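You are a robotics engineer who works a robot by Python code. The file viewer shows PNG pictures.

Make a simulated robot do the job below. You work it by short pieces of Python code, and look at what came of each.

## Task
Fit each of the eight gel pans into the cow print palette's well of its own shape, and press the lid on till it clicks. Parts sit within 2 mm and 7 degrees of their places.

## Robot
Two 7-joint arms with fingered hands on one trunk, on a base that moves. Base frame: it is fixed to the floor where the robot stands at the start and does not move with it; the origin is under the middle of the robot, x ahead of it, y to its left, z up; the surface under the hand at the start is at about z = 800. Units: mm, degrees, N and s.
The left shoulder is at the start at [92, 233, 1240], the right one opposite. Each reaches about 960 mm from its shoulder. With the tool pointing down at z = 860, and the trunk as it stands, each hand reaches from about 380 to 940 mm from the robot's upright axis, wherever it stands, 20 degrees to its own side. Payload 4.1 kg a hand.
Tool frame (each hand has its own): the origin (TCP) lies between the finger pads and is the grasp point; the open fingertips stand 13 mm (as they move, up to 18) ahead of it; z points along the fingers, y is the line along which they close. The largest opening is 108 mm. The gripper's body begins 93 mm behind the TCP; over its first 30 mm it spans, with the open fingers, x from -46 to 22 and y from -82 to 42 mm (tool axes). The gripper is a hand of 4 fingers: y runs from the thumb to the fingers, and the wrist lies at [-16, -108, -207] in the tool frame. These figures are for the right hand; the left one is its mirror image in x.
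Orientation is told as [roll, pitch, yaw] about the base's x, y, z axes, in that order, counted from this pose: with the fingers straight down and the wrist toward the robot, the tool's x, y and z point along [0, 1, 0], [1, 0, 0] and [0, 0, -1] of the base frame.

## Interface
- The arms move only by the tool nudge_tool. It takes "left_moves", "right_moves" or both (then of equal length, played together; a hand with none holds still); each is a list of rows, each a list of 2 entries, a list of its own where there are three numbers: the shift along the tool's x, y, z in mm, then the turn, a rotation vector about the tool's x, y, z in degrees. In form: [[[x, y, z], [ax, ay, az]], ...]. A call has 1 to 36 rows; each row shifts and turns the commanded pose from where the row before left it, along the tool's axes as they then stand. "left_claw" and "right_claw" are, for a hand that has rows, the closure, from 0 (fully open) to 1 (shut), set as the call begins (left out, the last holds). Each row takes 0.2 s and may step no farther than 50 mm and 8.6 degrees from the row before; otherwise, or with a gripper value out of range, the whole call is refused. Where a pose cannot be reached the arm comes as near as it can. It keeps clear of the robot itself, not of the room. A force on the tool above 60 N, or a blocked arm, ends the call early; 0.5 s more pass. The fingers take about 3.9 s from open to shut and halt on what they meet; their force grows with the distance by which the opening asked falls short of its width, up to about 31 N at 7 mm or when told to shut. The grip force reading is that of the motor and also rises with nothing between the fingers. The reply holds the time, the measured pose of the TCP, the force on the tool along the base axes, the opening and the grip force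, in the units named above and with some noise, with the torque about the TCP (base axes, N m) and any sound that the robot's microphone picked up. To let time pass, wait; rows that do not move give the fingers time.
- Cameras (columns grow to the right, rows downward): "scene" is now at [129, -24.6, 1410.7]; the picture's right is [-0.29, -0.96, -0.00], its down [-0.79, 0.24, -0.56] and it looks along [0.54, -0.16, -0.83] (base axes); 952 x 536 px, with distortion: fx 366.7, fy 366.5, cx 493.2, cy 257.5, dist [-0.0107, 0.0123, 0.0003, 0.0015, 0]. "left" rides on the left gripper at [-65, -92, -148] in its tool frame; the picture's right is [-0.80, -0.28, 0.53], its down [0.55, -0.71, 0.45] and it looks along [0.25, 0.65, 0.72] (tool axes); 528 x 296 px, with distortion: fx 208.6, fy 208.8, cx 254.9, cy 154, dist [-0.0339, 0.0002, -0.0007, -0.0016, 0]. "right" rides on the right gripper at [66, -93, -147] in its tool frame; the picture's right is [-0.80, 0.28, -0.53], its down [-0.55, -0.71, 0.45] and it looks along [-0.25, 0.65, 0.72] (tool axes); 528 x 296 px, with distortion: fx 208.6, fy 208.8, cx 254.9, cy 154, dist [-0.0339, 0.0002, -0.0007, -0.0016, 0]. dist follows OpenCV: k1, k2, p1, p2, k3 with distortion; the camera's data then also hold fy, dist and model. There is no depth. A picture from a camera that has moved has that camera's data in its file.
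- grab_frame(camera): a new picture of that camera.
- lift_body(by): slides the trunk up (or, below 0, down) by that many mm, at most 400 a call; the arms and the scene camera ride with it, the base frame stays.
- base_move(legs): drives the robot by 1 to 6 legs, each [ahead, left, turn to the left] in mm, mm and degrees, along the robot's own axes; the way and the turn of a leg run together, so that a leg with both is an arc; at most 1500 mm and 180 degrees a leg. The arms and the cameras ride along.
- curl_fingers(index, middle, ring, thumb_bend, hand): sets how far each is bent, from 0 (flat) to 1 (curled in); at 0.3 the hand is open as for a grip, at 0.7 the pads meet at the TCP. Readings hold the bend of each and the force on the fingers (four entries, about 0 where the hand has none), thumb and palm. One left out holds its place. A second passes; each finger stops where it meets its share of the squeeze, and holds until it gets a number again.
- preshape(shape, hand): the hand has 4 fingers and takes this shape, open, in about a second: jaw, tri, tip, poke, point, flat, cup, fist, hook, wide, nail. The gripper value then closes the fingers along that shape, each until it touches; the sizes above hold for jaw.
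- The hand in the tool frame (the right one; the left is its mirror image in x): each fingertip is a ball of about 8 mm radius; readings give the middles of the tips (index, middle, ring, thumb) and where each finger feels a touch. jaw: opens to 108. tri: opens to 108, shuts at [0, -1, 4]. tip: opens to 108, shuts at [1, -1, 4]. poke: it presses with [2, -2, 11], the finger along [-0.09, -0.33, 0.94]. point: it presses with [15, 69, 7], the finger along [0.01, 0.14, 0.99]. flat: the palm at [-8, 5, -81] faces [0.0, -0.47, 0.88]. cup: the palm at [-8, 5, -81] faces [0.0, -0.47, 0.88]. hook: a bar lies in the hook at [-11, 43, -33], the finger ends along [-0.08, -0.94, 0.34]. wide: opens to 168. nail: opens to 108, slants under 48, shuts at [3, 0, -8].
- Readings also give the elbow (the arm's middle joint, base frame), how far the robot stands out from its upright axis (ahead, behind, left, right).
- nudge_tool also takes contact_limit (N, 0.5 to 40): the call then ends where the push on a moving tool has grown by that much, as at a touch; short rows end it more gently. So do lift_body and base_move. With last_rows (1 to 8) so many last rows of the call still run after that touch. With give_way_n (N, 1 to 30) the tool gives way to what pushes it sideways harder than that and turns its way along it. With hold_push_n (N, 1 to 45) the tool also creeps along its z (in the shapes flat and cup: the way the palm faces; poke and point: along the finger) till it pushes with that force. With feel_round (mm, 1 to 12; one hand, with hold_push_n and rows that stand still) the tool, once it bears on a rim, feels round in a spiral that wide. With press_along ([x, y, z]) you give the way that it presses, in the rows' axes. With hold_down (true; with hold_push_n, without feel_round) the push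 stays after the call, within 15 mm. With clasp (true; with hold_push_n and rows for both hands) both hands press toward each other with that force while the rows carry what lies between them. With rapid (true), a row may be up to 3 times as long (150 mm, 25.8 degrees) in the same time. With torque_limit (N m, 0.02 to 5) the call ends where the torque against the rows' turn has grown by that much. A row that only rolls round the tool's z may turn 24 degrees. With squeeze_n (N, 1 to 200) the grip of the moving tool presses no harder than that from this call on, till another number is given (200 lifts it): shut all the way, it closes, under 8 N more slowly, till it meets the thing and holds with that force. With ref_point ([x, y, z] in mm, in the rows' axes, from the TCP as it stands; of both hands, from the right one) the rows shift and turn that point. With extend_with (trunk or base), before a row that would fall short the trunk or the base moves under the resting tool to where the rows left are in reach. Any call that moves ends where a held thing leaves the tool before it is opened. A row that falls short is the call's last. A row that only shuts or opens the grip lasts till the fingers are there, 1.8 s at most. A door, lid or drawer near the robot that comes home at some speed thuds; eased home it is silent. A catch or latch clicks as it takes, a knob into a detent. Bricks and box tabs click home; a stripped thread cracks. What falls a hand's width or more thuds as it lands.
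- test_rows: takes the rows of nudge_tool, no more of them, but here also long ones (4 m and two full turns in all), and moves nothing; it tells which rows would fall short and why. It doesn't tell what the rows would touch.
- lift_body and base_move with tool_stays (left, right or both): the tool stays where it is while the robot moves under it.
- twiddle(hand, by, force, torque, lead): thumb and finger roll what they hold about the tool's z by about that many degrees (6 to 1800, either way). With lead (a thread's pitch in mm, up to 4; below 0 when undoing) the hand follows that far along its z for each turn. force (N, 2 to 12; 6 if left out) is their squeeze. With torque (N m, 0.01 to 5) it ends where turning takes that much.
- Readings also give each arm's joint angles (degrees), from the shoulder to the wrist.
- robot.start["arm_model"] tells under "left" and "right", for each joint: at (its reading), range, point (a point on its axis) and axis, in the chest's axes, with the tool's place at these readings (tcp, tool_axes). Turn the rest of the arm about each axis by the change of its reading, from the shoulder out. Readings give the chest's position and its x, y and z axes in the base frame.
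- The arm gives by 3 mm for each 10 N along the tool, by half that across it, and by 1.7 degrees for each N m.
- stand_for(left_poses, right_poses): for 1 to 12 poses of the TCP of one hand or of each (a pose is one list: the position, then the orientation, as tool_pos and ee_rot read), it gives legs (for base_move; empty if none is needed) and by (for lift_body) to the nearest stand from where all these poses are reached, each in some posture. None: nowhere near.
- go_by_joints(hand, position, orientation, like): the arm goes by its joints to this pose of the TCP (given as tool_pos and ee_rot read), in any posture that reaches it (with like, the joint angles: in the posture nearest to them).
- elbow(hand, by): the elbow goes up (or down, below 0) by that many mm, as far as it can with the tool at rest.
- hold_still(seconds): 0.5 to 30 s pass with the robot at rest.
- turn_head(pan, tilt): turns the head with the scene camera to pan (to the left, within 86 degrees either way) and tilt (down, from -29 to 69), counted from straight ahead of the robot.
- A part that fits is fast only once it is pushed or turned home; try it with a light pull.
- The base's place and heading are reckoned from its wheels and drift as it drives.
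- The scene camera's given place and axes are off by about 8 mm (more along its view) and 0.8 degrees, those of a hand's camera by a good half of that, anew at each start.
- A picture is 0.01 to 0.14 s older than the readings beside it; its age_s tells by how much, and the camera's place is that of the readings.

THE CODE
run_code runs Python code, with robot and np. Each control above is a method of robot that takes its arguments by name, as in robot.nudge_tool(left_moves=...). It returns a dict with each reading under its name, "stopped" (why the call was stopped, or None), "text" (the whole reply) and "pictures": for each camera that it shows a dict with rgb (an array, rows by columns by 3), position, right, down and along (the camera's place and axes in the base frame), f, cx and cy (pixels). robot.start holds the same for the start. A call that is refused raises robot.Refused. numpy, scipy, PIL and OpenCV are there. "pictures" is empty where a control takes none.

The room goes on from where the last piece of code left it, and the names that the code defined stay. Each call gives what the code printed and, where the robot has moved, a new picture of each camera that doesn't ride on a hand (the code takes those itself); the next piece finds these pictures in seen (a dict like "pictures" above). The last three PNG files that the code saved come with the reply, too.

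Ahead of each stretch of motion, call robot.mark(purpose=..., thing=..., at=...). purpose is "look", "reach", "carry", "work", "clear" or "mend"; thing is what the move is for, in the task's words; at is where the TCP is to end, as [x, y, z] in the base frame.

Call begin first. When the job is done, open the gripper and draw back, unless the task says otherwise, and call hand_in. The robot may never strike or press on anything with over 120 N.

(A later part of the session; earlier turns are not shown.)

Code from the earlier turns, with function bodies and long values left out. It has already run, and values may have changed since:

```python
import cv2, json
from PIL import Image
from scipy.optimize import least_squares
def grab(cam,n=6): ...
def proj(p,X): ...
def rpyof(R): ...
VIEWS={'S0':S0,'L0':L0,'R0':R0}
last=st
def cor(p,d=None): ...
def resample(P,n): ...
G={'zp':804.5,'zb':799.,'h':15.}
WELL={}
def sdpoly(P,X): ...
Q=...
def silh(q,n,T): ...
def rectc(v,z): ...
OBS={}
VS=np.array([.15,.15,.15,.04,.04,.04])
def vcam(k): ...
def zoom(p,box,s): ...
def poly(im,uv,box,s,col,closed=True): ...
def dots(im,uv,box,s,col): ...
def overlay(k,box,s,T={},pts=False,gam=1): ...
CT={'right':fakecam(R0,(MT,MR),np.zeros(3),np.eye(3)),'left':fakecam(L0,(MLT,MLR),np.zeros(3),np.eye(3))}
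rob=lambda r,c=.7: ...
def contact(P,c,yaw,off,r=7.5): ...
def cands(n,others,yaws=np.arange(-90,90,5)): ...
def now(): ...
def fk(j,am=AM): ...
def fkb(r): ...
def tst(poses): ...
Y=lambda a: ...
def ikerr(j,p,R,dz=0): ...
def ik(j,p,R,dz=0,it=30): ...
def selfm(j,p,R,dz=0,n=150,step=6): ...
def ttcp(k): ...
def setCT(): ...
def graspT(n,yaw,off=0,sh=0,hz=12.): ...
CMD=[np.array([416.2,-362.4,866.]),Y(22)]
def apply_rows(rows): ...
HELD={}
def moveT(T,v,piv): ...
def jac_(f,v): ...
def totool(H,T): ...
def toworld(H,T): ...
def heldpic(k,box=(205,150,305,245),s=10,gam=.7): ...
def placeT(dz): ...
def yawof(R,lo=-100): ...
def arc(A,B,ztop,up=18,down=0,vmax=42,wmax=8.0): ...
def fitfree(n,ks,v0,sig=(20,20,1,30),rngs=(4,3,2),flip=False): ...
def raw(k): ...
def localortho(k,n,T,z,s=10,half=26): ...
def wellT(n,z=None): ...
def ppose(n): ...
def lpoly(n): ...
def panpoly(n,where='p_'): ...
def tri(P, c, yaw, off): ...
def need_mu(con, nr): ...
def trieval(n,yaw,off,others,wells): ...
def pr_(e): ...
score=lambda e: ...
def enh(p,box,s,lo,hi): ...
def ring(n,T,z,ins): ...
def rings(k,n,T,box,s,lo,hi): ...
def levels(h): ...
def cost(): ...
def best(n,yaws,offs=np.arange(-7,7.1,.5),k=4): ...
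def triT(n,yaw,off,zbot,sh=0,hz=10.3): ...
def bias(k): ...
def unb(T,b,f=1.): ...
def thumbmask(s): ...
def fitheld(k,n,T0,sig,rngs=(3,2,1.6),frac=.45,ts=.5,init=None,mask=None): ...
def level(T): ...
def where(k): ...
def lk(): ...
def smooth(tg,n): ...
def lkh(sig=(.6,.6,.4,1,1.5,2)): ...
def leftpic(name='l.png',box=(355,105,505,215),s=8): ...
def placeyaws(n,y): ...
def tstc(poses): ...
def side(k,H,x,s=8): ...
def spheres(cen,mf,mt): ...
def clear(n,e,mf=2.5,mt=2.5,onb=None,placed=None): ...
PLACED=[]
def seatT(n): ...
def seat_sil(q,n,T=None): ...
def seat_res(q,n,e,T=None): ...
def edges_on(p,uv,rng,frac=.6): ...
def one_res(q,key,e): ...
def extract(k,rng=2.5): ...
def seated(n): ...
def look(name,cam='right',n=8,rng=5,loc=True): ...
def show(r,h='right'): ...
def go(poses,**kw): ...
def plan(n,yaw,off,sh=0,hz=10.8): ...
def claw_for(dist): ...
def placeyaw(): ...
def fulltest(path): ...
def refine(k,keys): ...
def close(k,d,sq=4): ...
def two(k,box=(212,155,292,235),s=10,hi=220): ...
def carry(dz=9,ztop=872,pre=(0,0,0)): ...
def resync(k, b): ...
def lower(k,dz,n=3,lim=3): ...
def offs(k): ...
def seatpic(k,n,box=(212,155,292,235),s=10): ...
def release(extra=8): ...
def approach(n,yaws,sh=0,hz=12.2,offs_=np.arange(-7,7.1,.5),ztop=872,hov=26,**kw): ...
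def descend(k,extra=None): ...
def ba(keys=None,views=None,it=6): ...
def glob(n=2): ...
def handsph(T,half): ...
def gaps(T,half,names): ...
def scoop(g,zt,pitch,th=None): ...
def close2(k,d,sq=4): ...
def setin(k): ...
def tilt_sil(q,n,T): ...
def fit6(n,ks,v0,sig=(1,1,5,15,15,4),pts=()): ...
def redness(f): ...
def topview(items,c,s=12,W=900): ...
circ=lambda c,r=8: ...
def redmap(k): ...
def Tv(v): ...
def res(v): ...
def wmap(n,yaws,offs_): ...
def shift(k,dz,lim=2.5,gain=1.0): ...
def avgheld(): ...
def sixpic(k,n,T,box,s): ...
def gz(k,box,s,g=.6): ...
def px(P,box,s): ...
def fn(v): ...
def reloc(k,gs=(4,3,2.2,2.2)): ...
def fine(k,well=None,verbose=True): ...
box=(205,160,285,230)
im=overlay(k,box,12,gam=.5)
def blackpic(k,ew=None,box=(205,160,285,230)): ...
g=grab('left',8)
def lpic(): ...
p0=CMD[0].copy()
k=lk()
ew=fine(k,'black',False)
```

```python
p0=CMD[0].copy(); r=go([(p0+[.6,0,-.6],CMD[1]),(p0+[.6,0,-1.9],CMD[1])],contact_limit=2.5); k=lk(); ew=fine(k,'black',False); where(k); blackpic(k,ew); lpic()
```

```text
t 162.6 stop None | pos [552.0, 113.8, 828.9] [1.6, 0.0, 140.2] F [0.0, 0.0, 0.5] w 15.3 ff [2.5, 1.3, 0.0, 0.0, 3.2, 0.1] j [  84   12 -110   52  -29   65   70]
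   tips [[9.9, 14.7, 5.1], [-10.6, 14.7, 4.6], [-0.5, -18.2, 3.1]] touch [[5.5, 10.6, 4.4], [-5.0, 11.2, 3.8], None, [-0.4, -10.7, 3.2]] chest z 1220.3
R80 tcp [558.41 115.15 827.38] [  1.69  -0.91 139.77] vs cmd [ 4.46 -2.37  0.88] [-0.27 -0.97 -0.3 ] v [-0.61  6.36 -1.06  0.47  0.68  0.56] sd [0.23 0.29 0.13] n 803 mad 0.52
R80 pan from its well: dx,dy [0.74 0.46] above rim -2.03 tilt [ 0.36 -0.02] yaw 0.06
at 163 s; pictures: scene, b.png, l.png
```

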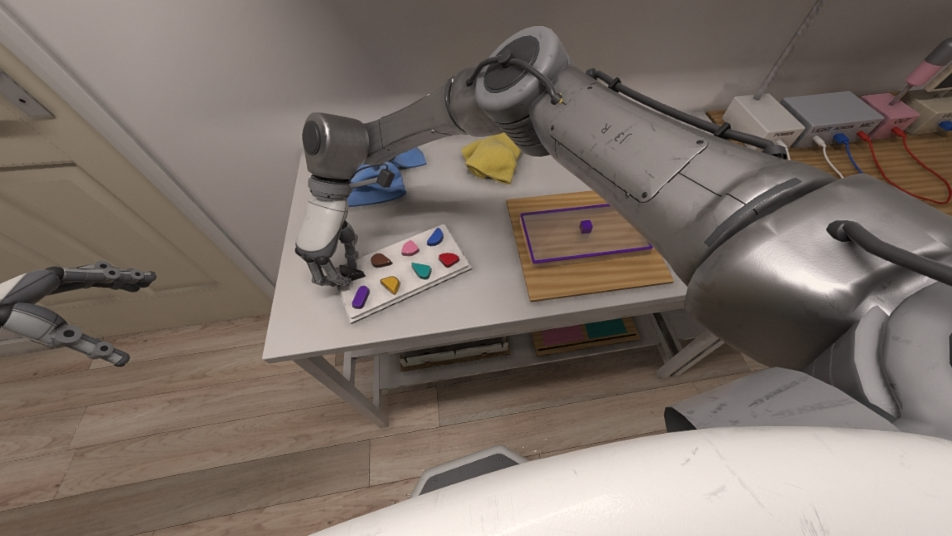

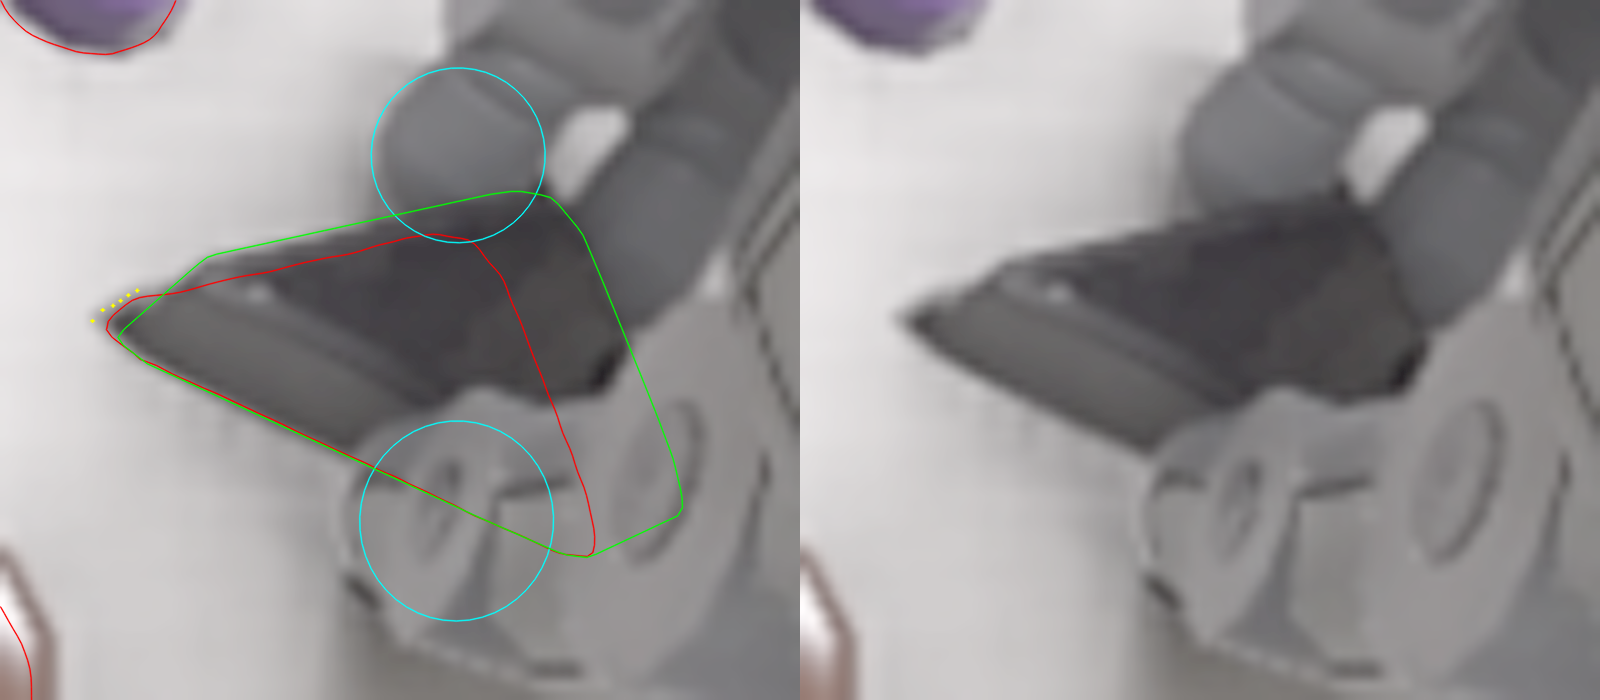

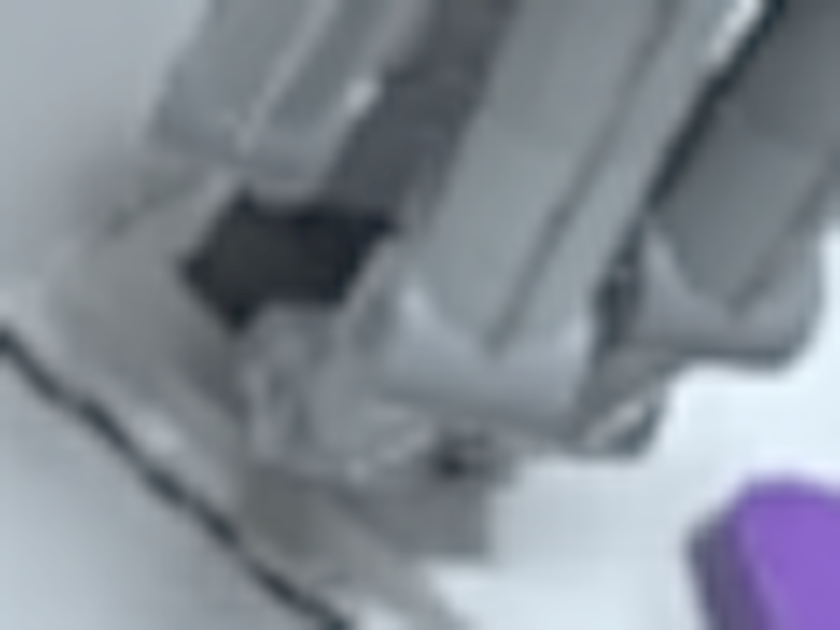

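```python
r=go([(CMD[0]+[-.4,-.2,-.7],CMD[1])],contact_limit=2.5); k=lk(); ew=fine(k,'black',False); where(k); blackpic(k,ew)
if np.linalg.norm(offs(k)-[.2,.2])<.55 and last['right_wrist_force'][2]<1.6:
    k=release(7); PLACED.remove('black'); fine(k,None,False); PLACED.append('black'); Image.fromarray(seatpic(k,'black',(205,155,285,235))).save('a.png')
```

```text
t 163.3 stop None | pos [552.0, 113.8, 829.0] [1.6, 0.0, 140.2] F [-0.3, 0.4, 1.6] w 13.8 ff [2.5, 1.1, 0.0, 0.1, 3.3, 0.0] j [  84   12 -110   52  -29   65   70]
   tips [[9.9, 14.7, 5.1], [-10.6, 14.7, 4.6], [-0.5, -17.8, 4.5]] touch [[6.7, 9.7, 4.6], [-4.5, 11.3, 4.1], None, [0.1, -10.5, 4.4]] chest z 1220.3
R81 tcp [558.53 115.22 827.57] [  1.7   -0.86 139.76] vs cmd [ 4.98 -2.11  1.77] [-0.27 -0.92 -0.31] v [-0.39  6.27 -1.11  0.44  0.65  0.56] sd [0.24 0.3  0.13] n 799 mad 0.54
R81 pan from its well: dx,dy [0.86 0.5 ] above rim -1.92 tilt [ 0.33 -0.05] yaw 0.02
at 163 s; pictures: scene, b.png
```

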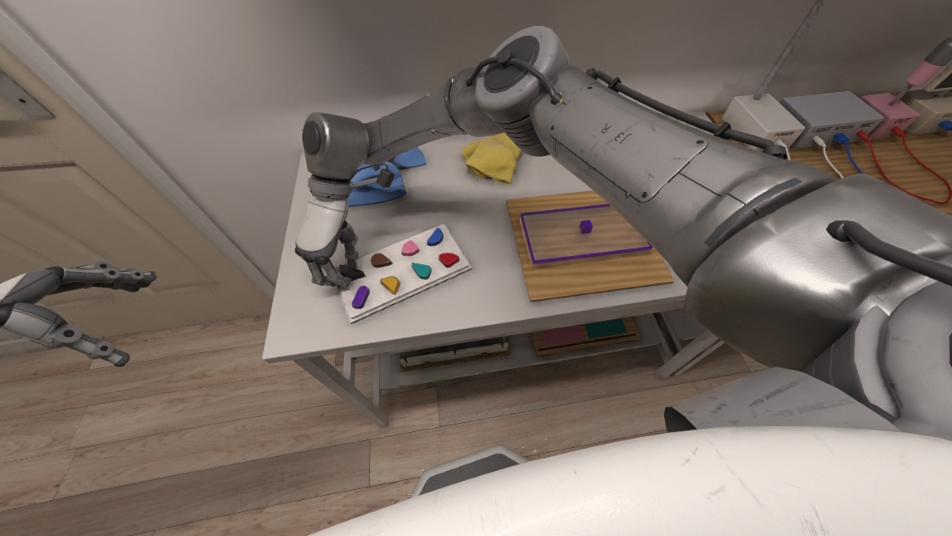

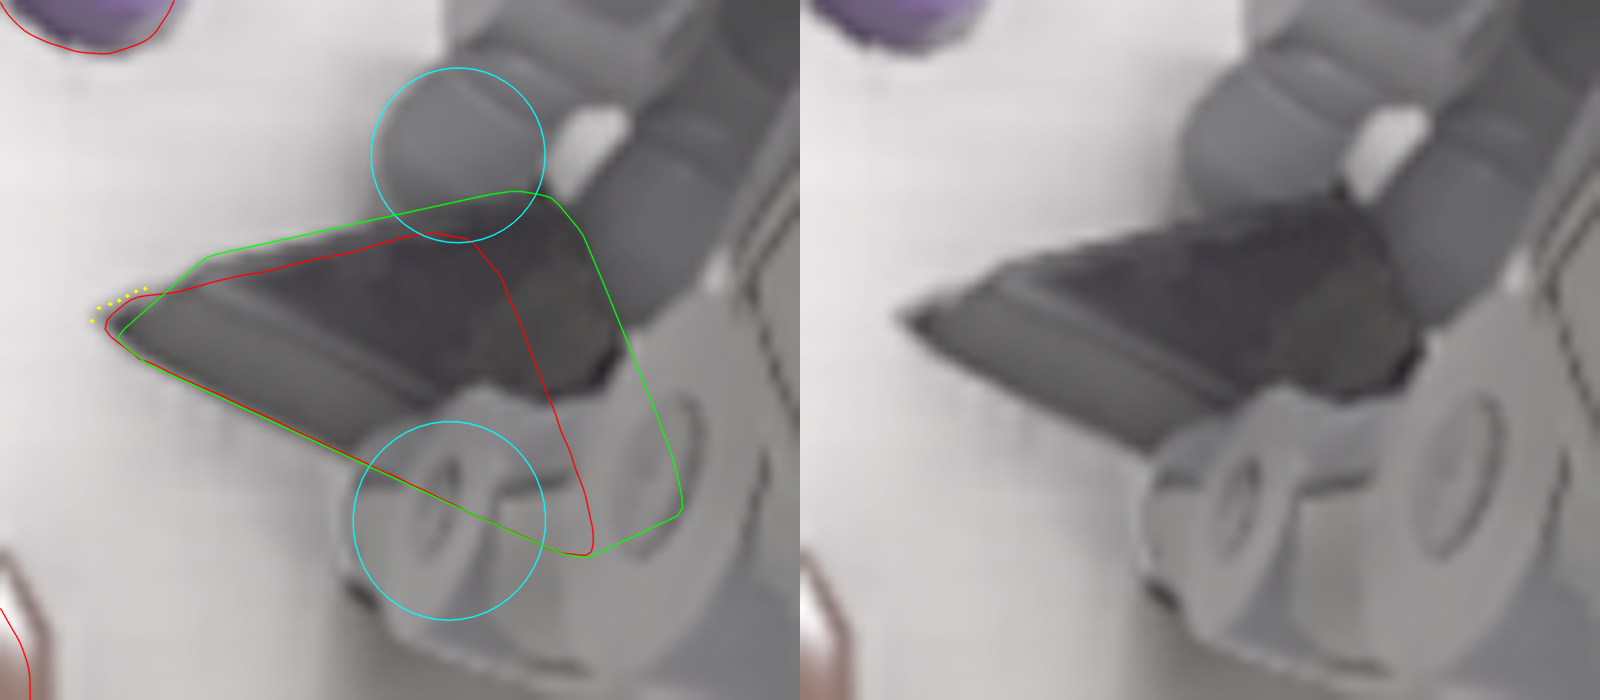

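```python
r=go([(CMD[0]+[-.7,-.35,0],CMD[1])],contact_limit=2.5); k=lk(); ew=fine(k,'black',False); where(k); blackpic(k,ew)
if np.linalg.norm(offs(k)-[.1,.1])<.5 and last['right_wrist_force'][2]<2.2:
    k=release(7); PLACED.remove('black'); fine(k,None,False); PLACED.append('black'); Image.fromarray(seatpic(k,'black',(205,155,285,235))).save('a.png')
```

```text
t 164.0 stop None | pos [552.1, 114.3, 828.8] [1.6, 0.0, 140.2] F [0.2, -0.4, -0.3] w 14.3 ff [2.6, 1.5, 0.0, 0.0, 3.5, 0.1] j [  84   13 -110   52  -29   65   70]
   tips [[9.9, 14.7, 5.1], [-10.6, 14.7, 4.6], [0.0, -17.9, 3.4]] touch [[6.0, 9.8, 4.5], [-5.8, 10.6, 3.6], None, [0.1, -11.8, 3.0]] chest z 1220.3
R82 tcp [558.2  114.47 827.52] [  1.69  -0.94 139.71] vs cmd [ 5.36 -2.51  1.73] [-0.27 -1.   -0.36] v [-0.96  7.53 -2.2   0.39  0.61  0.74] sd [0.24 0.3  0.13] n 797 mad 0.56
R82 pan from its well: dx,dy [ 0.31 -0.19] above rim -1.93 tilt [ 0.48 -0.12] yaw 0.04
t 165.7 stop None | pos [552.1, 114.2, 828.7] [1.6, 0.0, 140.2] F [0.13, 0.2, 0.21] w 23.4 ff [0.1, 0.0, 0.1, 0.0, 0.0, 0.1] j [  84   13 -110   52  -29   65   70]
   tips [[8.8, 19.3, 3.7], [-10.1, 18.6, 4.6], [-0.6, -20.1, 3.2]] touch None chest z 1220.3
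R83 tcp [558.01 114.39 827.43] [  1.61  -0.93 139.78] vs cmd [ 5.17 -2.59  1.63] [-0.35 -0.99 -0.29] v [-1.13  7.28 -2.09  0.38  0.65  0.63] sd [0.24 0.3  0.13] n 794 mad 0.56
at 166 s; pictures: scene, b.png, l.png, a.png
```

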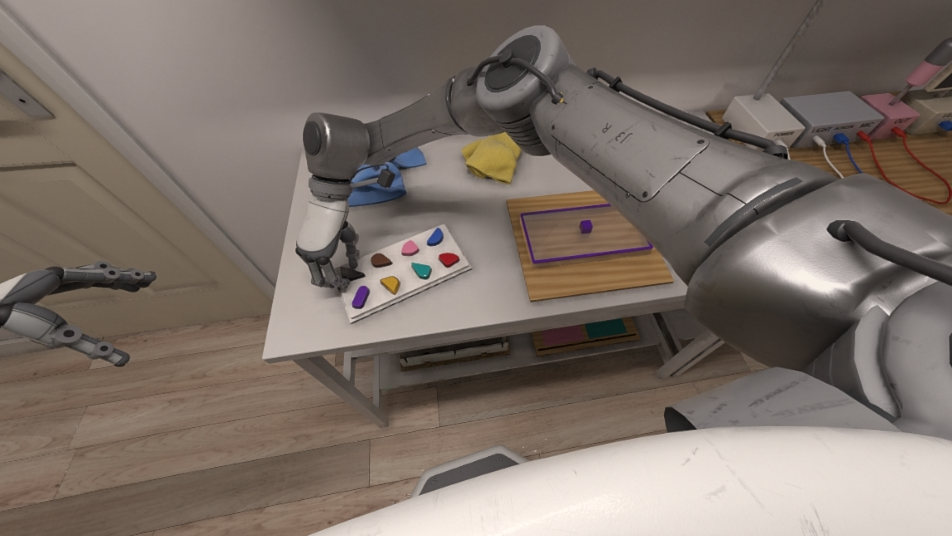

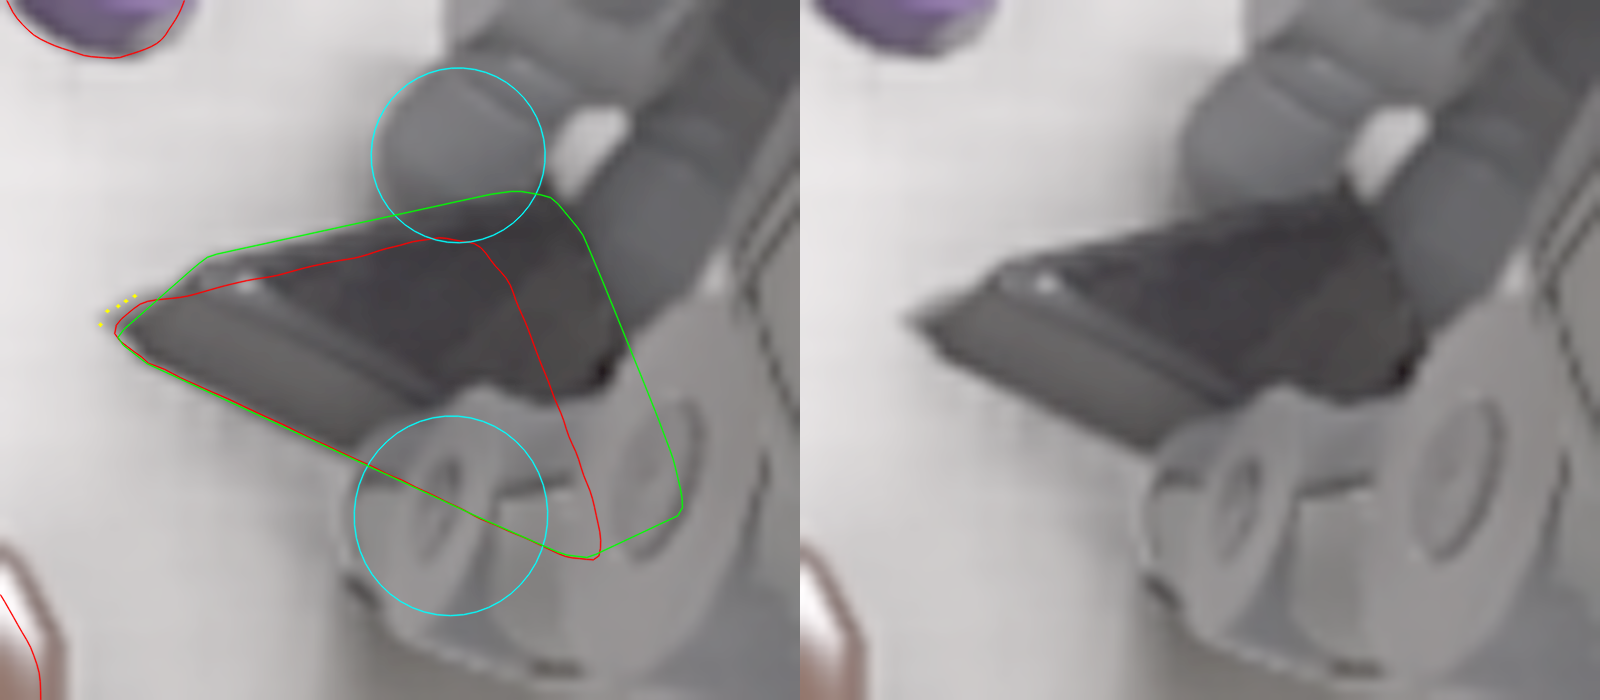

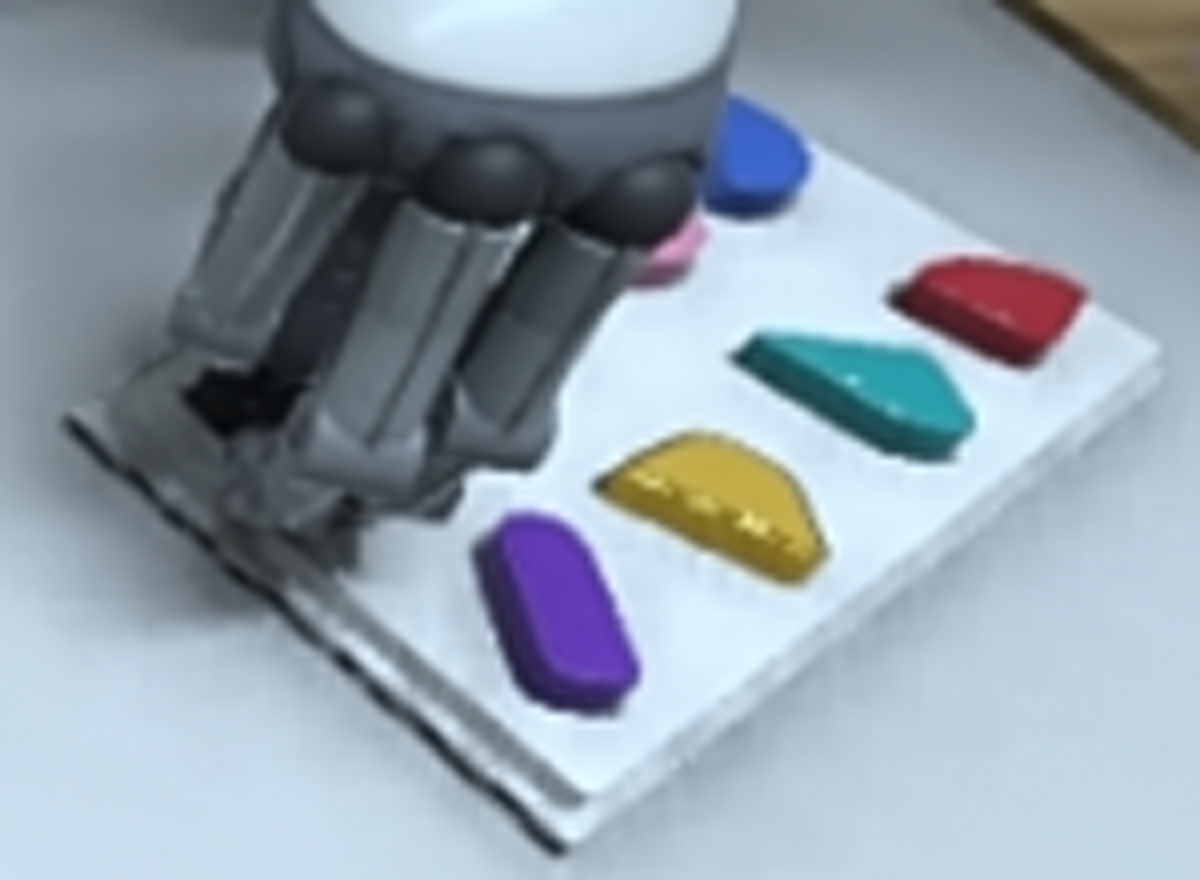

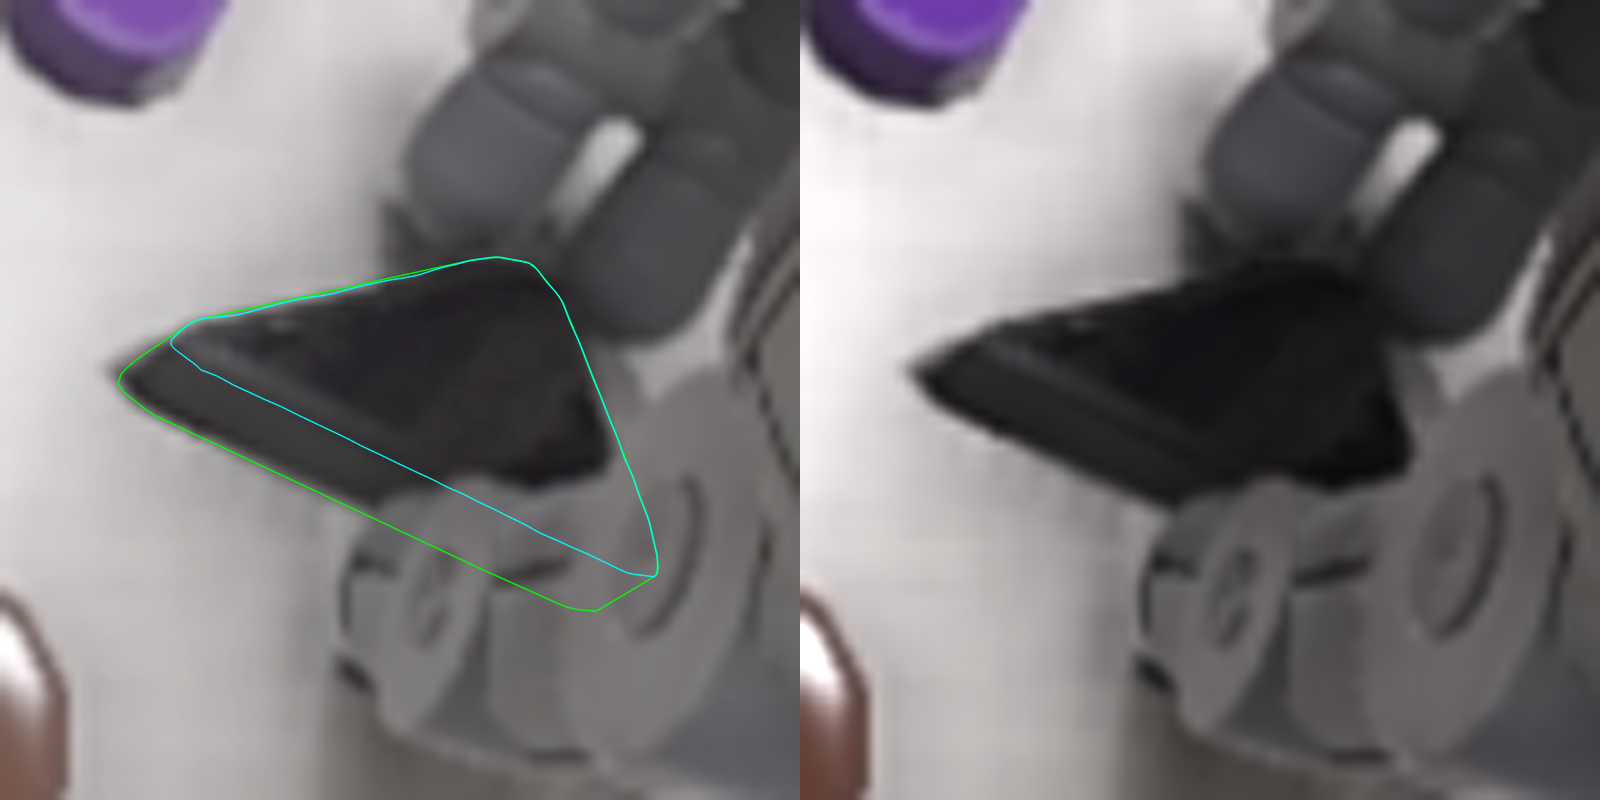

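```python
KN=np.array([513.3,-348.2,-9.24,19,19,850,831.])
def knobpts(v,T=None):
    X=np.vstack([rectc(v,v[5]),rectc(v,v[6])]); return X
def drawbox(im,q,X,box,s,col=(0,255,0)):
    uv=proj(q,X); poly(im,uv[:4],box,s,col); poly(im,uv[4:],box,s,col)
    for i in range(4): poly(im,uv[[i,i+4]],box,s,col,False)
good=[]
for kk,p in VIEWS.items():
    if 'v_'+kk not in Q: continue
    q=vcam(kk); c=np.array([513.3,-348.2,840]); d=c-q['position']
    if d@q['along']/np.linalg.norm(d)<.6: continue
    u=proj(q,c[None])[0]; H,W=p['rgb'].shape[:2]
    if 25<u[0]<W-25 and 25<u[1]<H-25 and not p['occ'][int(u[1]),int(u[0])]: good.append((round(q['f']/(d@q['along']),2),kk,u.round()))
good.sort(reverse=True); print([(a,b) for a,b,c in good])
def knobsheet(ks):
    ims=[]
    for kk in ks:
        q=vcam(kk); u=proj(q,np.array([[513.3,-348.2,840]]))[0].round().astype(int); H,W=VIEWS[kk]['rgb'].shape[:2]; x0=int(np.clip(u[0]-35,0,W-70)); y0=int(np.clip(u[1]-35,0,H-70)); box=(x0,y0,x0+70,y0+70)
        im=gz(kk,box,7,.8); drawbox(im,q,knobpts(KN),box,7); cv2.putText(im,f'{kk} {box[:2]}',(5,15),0,.5,(0,0,0)); ims.append(im)
    while len(ims)%3: ims.append(ims[0]*0)
    return np.vstack([np.hstack(ims[i:i+3]) for i in range(0,len(ims),3)])
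ks=[b for a,b,c in good][:9]
Image.fromarray(knobsheet(ks)).save('a.png')
```

```text
[(np.float64(2.13), 'R74'), (np.float64(2.1), 'R76'), (np.float64(2.1), 'R75'), (np.float64(1.79), 'R73'), (np.float64(1.58), 'R56'), (np.float64(1.58), 'R55'), (np.float64(1.38), 'R54'), (np.float64(1.32), 'R26'), (np.float64(1.31), 'R27'), (np.float64(1.19), 'R25'), (np.float64(0.65), 'R1'), (np.float64(0.59), 'R0'), (np.float64(0.51), 'S73'), (np.float64(0.51), 'S54'), (np.float64(0.51), 'S53'), (np.float64(0.51), 'S4'), (np.float64(0.51), 'S1'), (np.float64(0.51), 'S0'), (np.float64(0.5), 'S70'), (np.float64(0.5), 'S3'), (np.float64(0.5), 'S2')]
at 166 s; pictures: a.png
```

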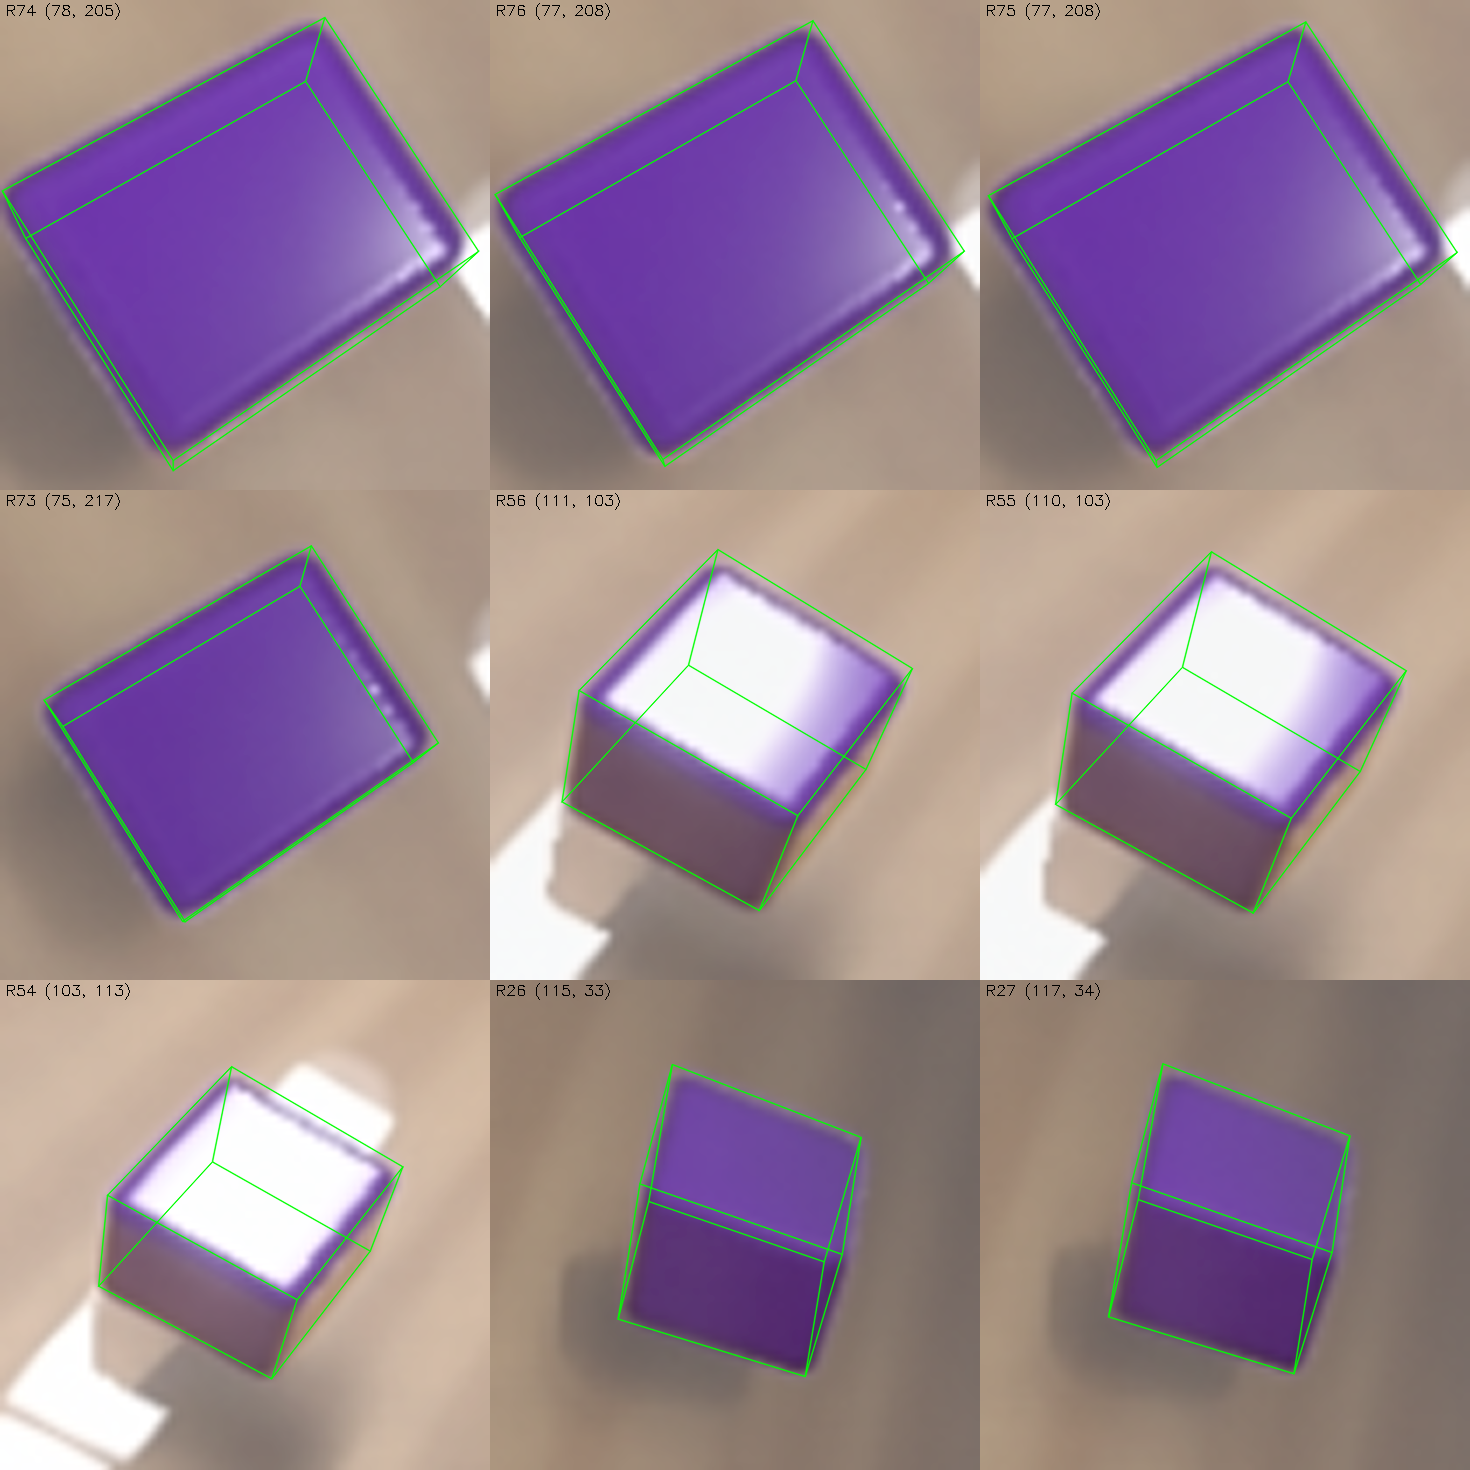

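```python
PB=np.r_[Q['pal'][:3],Q['pal'][3:5]+8,805.,800.]
def cornersheet(items,half=22,s=10,draw=True,lo=None):
    ims=[]
    for kk,ci in items:
        q=vcam(kk); u=proj(q,rectc(Q['pal'],809)[[ci]])[0].round().astype(int); H,W=VIEWS[kk]['rgb'].shape[:2]; x0=int(np.clip(u[0]-half,0,W-2*half)); y0=int(np.clip(u[1]-half,0,H-2*half)); box=(x0,y0,x0+2*half,y0+2*half)
        im=zoom(VIEWS[kk],box,s).astype(float); a,b=np.percentile(im,[3,99.5]); im=(np.clip((im-a)/(b-a),0,1)*255).astype(np.uint8)
        if draw:
            for v,z,col in((Q['pal'],G['zp'],(0,200,0)),(PB,PB[5],(255,0,0)),(Q['pal'],PB[5],(0,120,255))): dots(im,proj(q,resample(rectc(v,z),500)).clip(-1000,2000),box,s,col)
        cv2.putText(im,f'{kk} c{ci} {box[:2]}',(5,15),0,.5,(255,0,255)); ims.append(im)
    while len(ims)%4: ims.append(ims[0]*0)
    return np.vstack([np.hstack(ims[i:i+4]) for i in range(0,len(ims),4)])
cand={i:[] for i in range(4)}
for kk,p in VIEWS.items():
    if 'v_'+kk not in Q or p['cam']!='right': continue
    q=vcam(kk)
    for i,c in enumerate(rectc(Q['pal'],810)):
        d=c-q['position']
        if d@q['along']/np.linalg.norm(d)<.6: continue
        u=proj(q,c[None])[0]
        if 10<u[0]<518 and 10<u[1]<286 and not p['occ'][int(u[1]),int(u[0])]: cand[i].append((round(float(q['f']/(d@q['along'])),2),kk))
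for i in cand: print(i,sorted(cand[i],reverse=True)[:24])
```

```text
0 [(1.59, 'R61'), (1.59, 'R60'), (1.59, 'R59'), (1.56, 'R58'), (1.48, 'R57'), (1.3, 'R17'), (1.3, 'R16'), (1.3, 'R15'), (1.23, 'R14'), (0.84, 'R49'), (0.84, 'R48'), (0.84, 'R46'), (0.84, 'R45'), (0.83, 'R47'), (0.83, 'R44'), (0.83, 'R38'), (0.83, 'R37'), (0.83, 'R36'), (0.81, 'R43'), (0.81, 'R35'), (0.75, 'R72'), (0.75, 'R70'), (0.75, 'R67'), (0.74, 'R69')]
1 [(1.2, 'R38'), (1.2, 'R37'), (1.2, 'R36'), (1.17, 'R35'), (1.14, 'R31'), (1.14, 'R30'), (1.13, 'R29'), (1.1, 'R28'), (0.91, 'R83'), (0.91, 'R82'), (0.91, 'R81'), (0.91, 'R80'), (0.91, 'R79'), (0.9, 'R78'), (0.87, 'R77'), (0.76, 'R24'), (0.76, 'R23'), (0.76, 'R22'), (0.74, 'R21'), (0.52, 'R7'), (0.52, 'R6')]
2 [(1.58, 'R36'), (1.36, 'R49'), (1.36, 'R48'), (1.35, 'R47'), (1.35, 'R46'), (1.35, 'R45'), (1.34, 'R44'), (1.28, 'R32'), (1.27, 'R43'), (1.13, 'R72'), (1.13, 'R70'), (1.12, 'R69'), (1.12, 'R68'), (1.12, 'R67'), (1.11, 'R66'), (1.08, 'R71'), (1.07, 'R65'), (0.89, 'R14'), (0.88, 'R24'), (0.88, 'R23'), (0.88, 'R22'), (0.88, 'R17'), (0.88, 'R16'), (0.88, 'R15')]
3 [(1.32, 'R24'), (1.31, 'R23'), (1.31, 'R22'), (1.25, 'R21'), (0.94, 'R33'), (0.93, 'R34'), (0.86, 'R32'), (0.72, 'R59'), (0.71, 'R61'), (0.71, 'R60'), (0.71, 'R58'), (0.69, 'R57'), (0.65, 'R52'), (0.63, 'R8'), (0.59, 'R56'), (0.59, 'R55'), (0.56, 'R54'), (0.56, 'R3'), (0.56, 'R2'), (0.54, 'R1'), (0.54, 'R0'), (0.47, 'R20'), (0.47, 'R19'), (0.45, 'R18')]
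at 166 s; pictures: none, as the robot has not moved
```

```python
items=[('R61',0),('R17',0),('R49',0),('R38',0),('R38',1),('R31',1),('R83',1),('R24',1),('R49',2),('R32',2),('R72',2),('R14',2),('R24',3),('R33',3),('R59',3),('R56',3)]
Image.fromarray(cornersheet(items,20,10)).save('a.png')
Image.fromarray(cornersheet(items,20,10,False)).save('b.png')
```

```text
at 166 s; pictures: a.png, b.png
```

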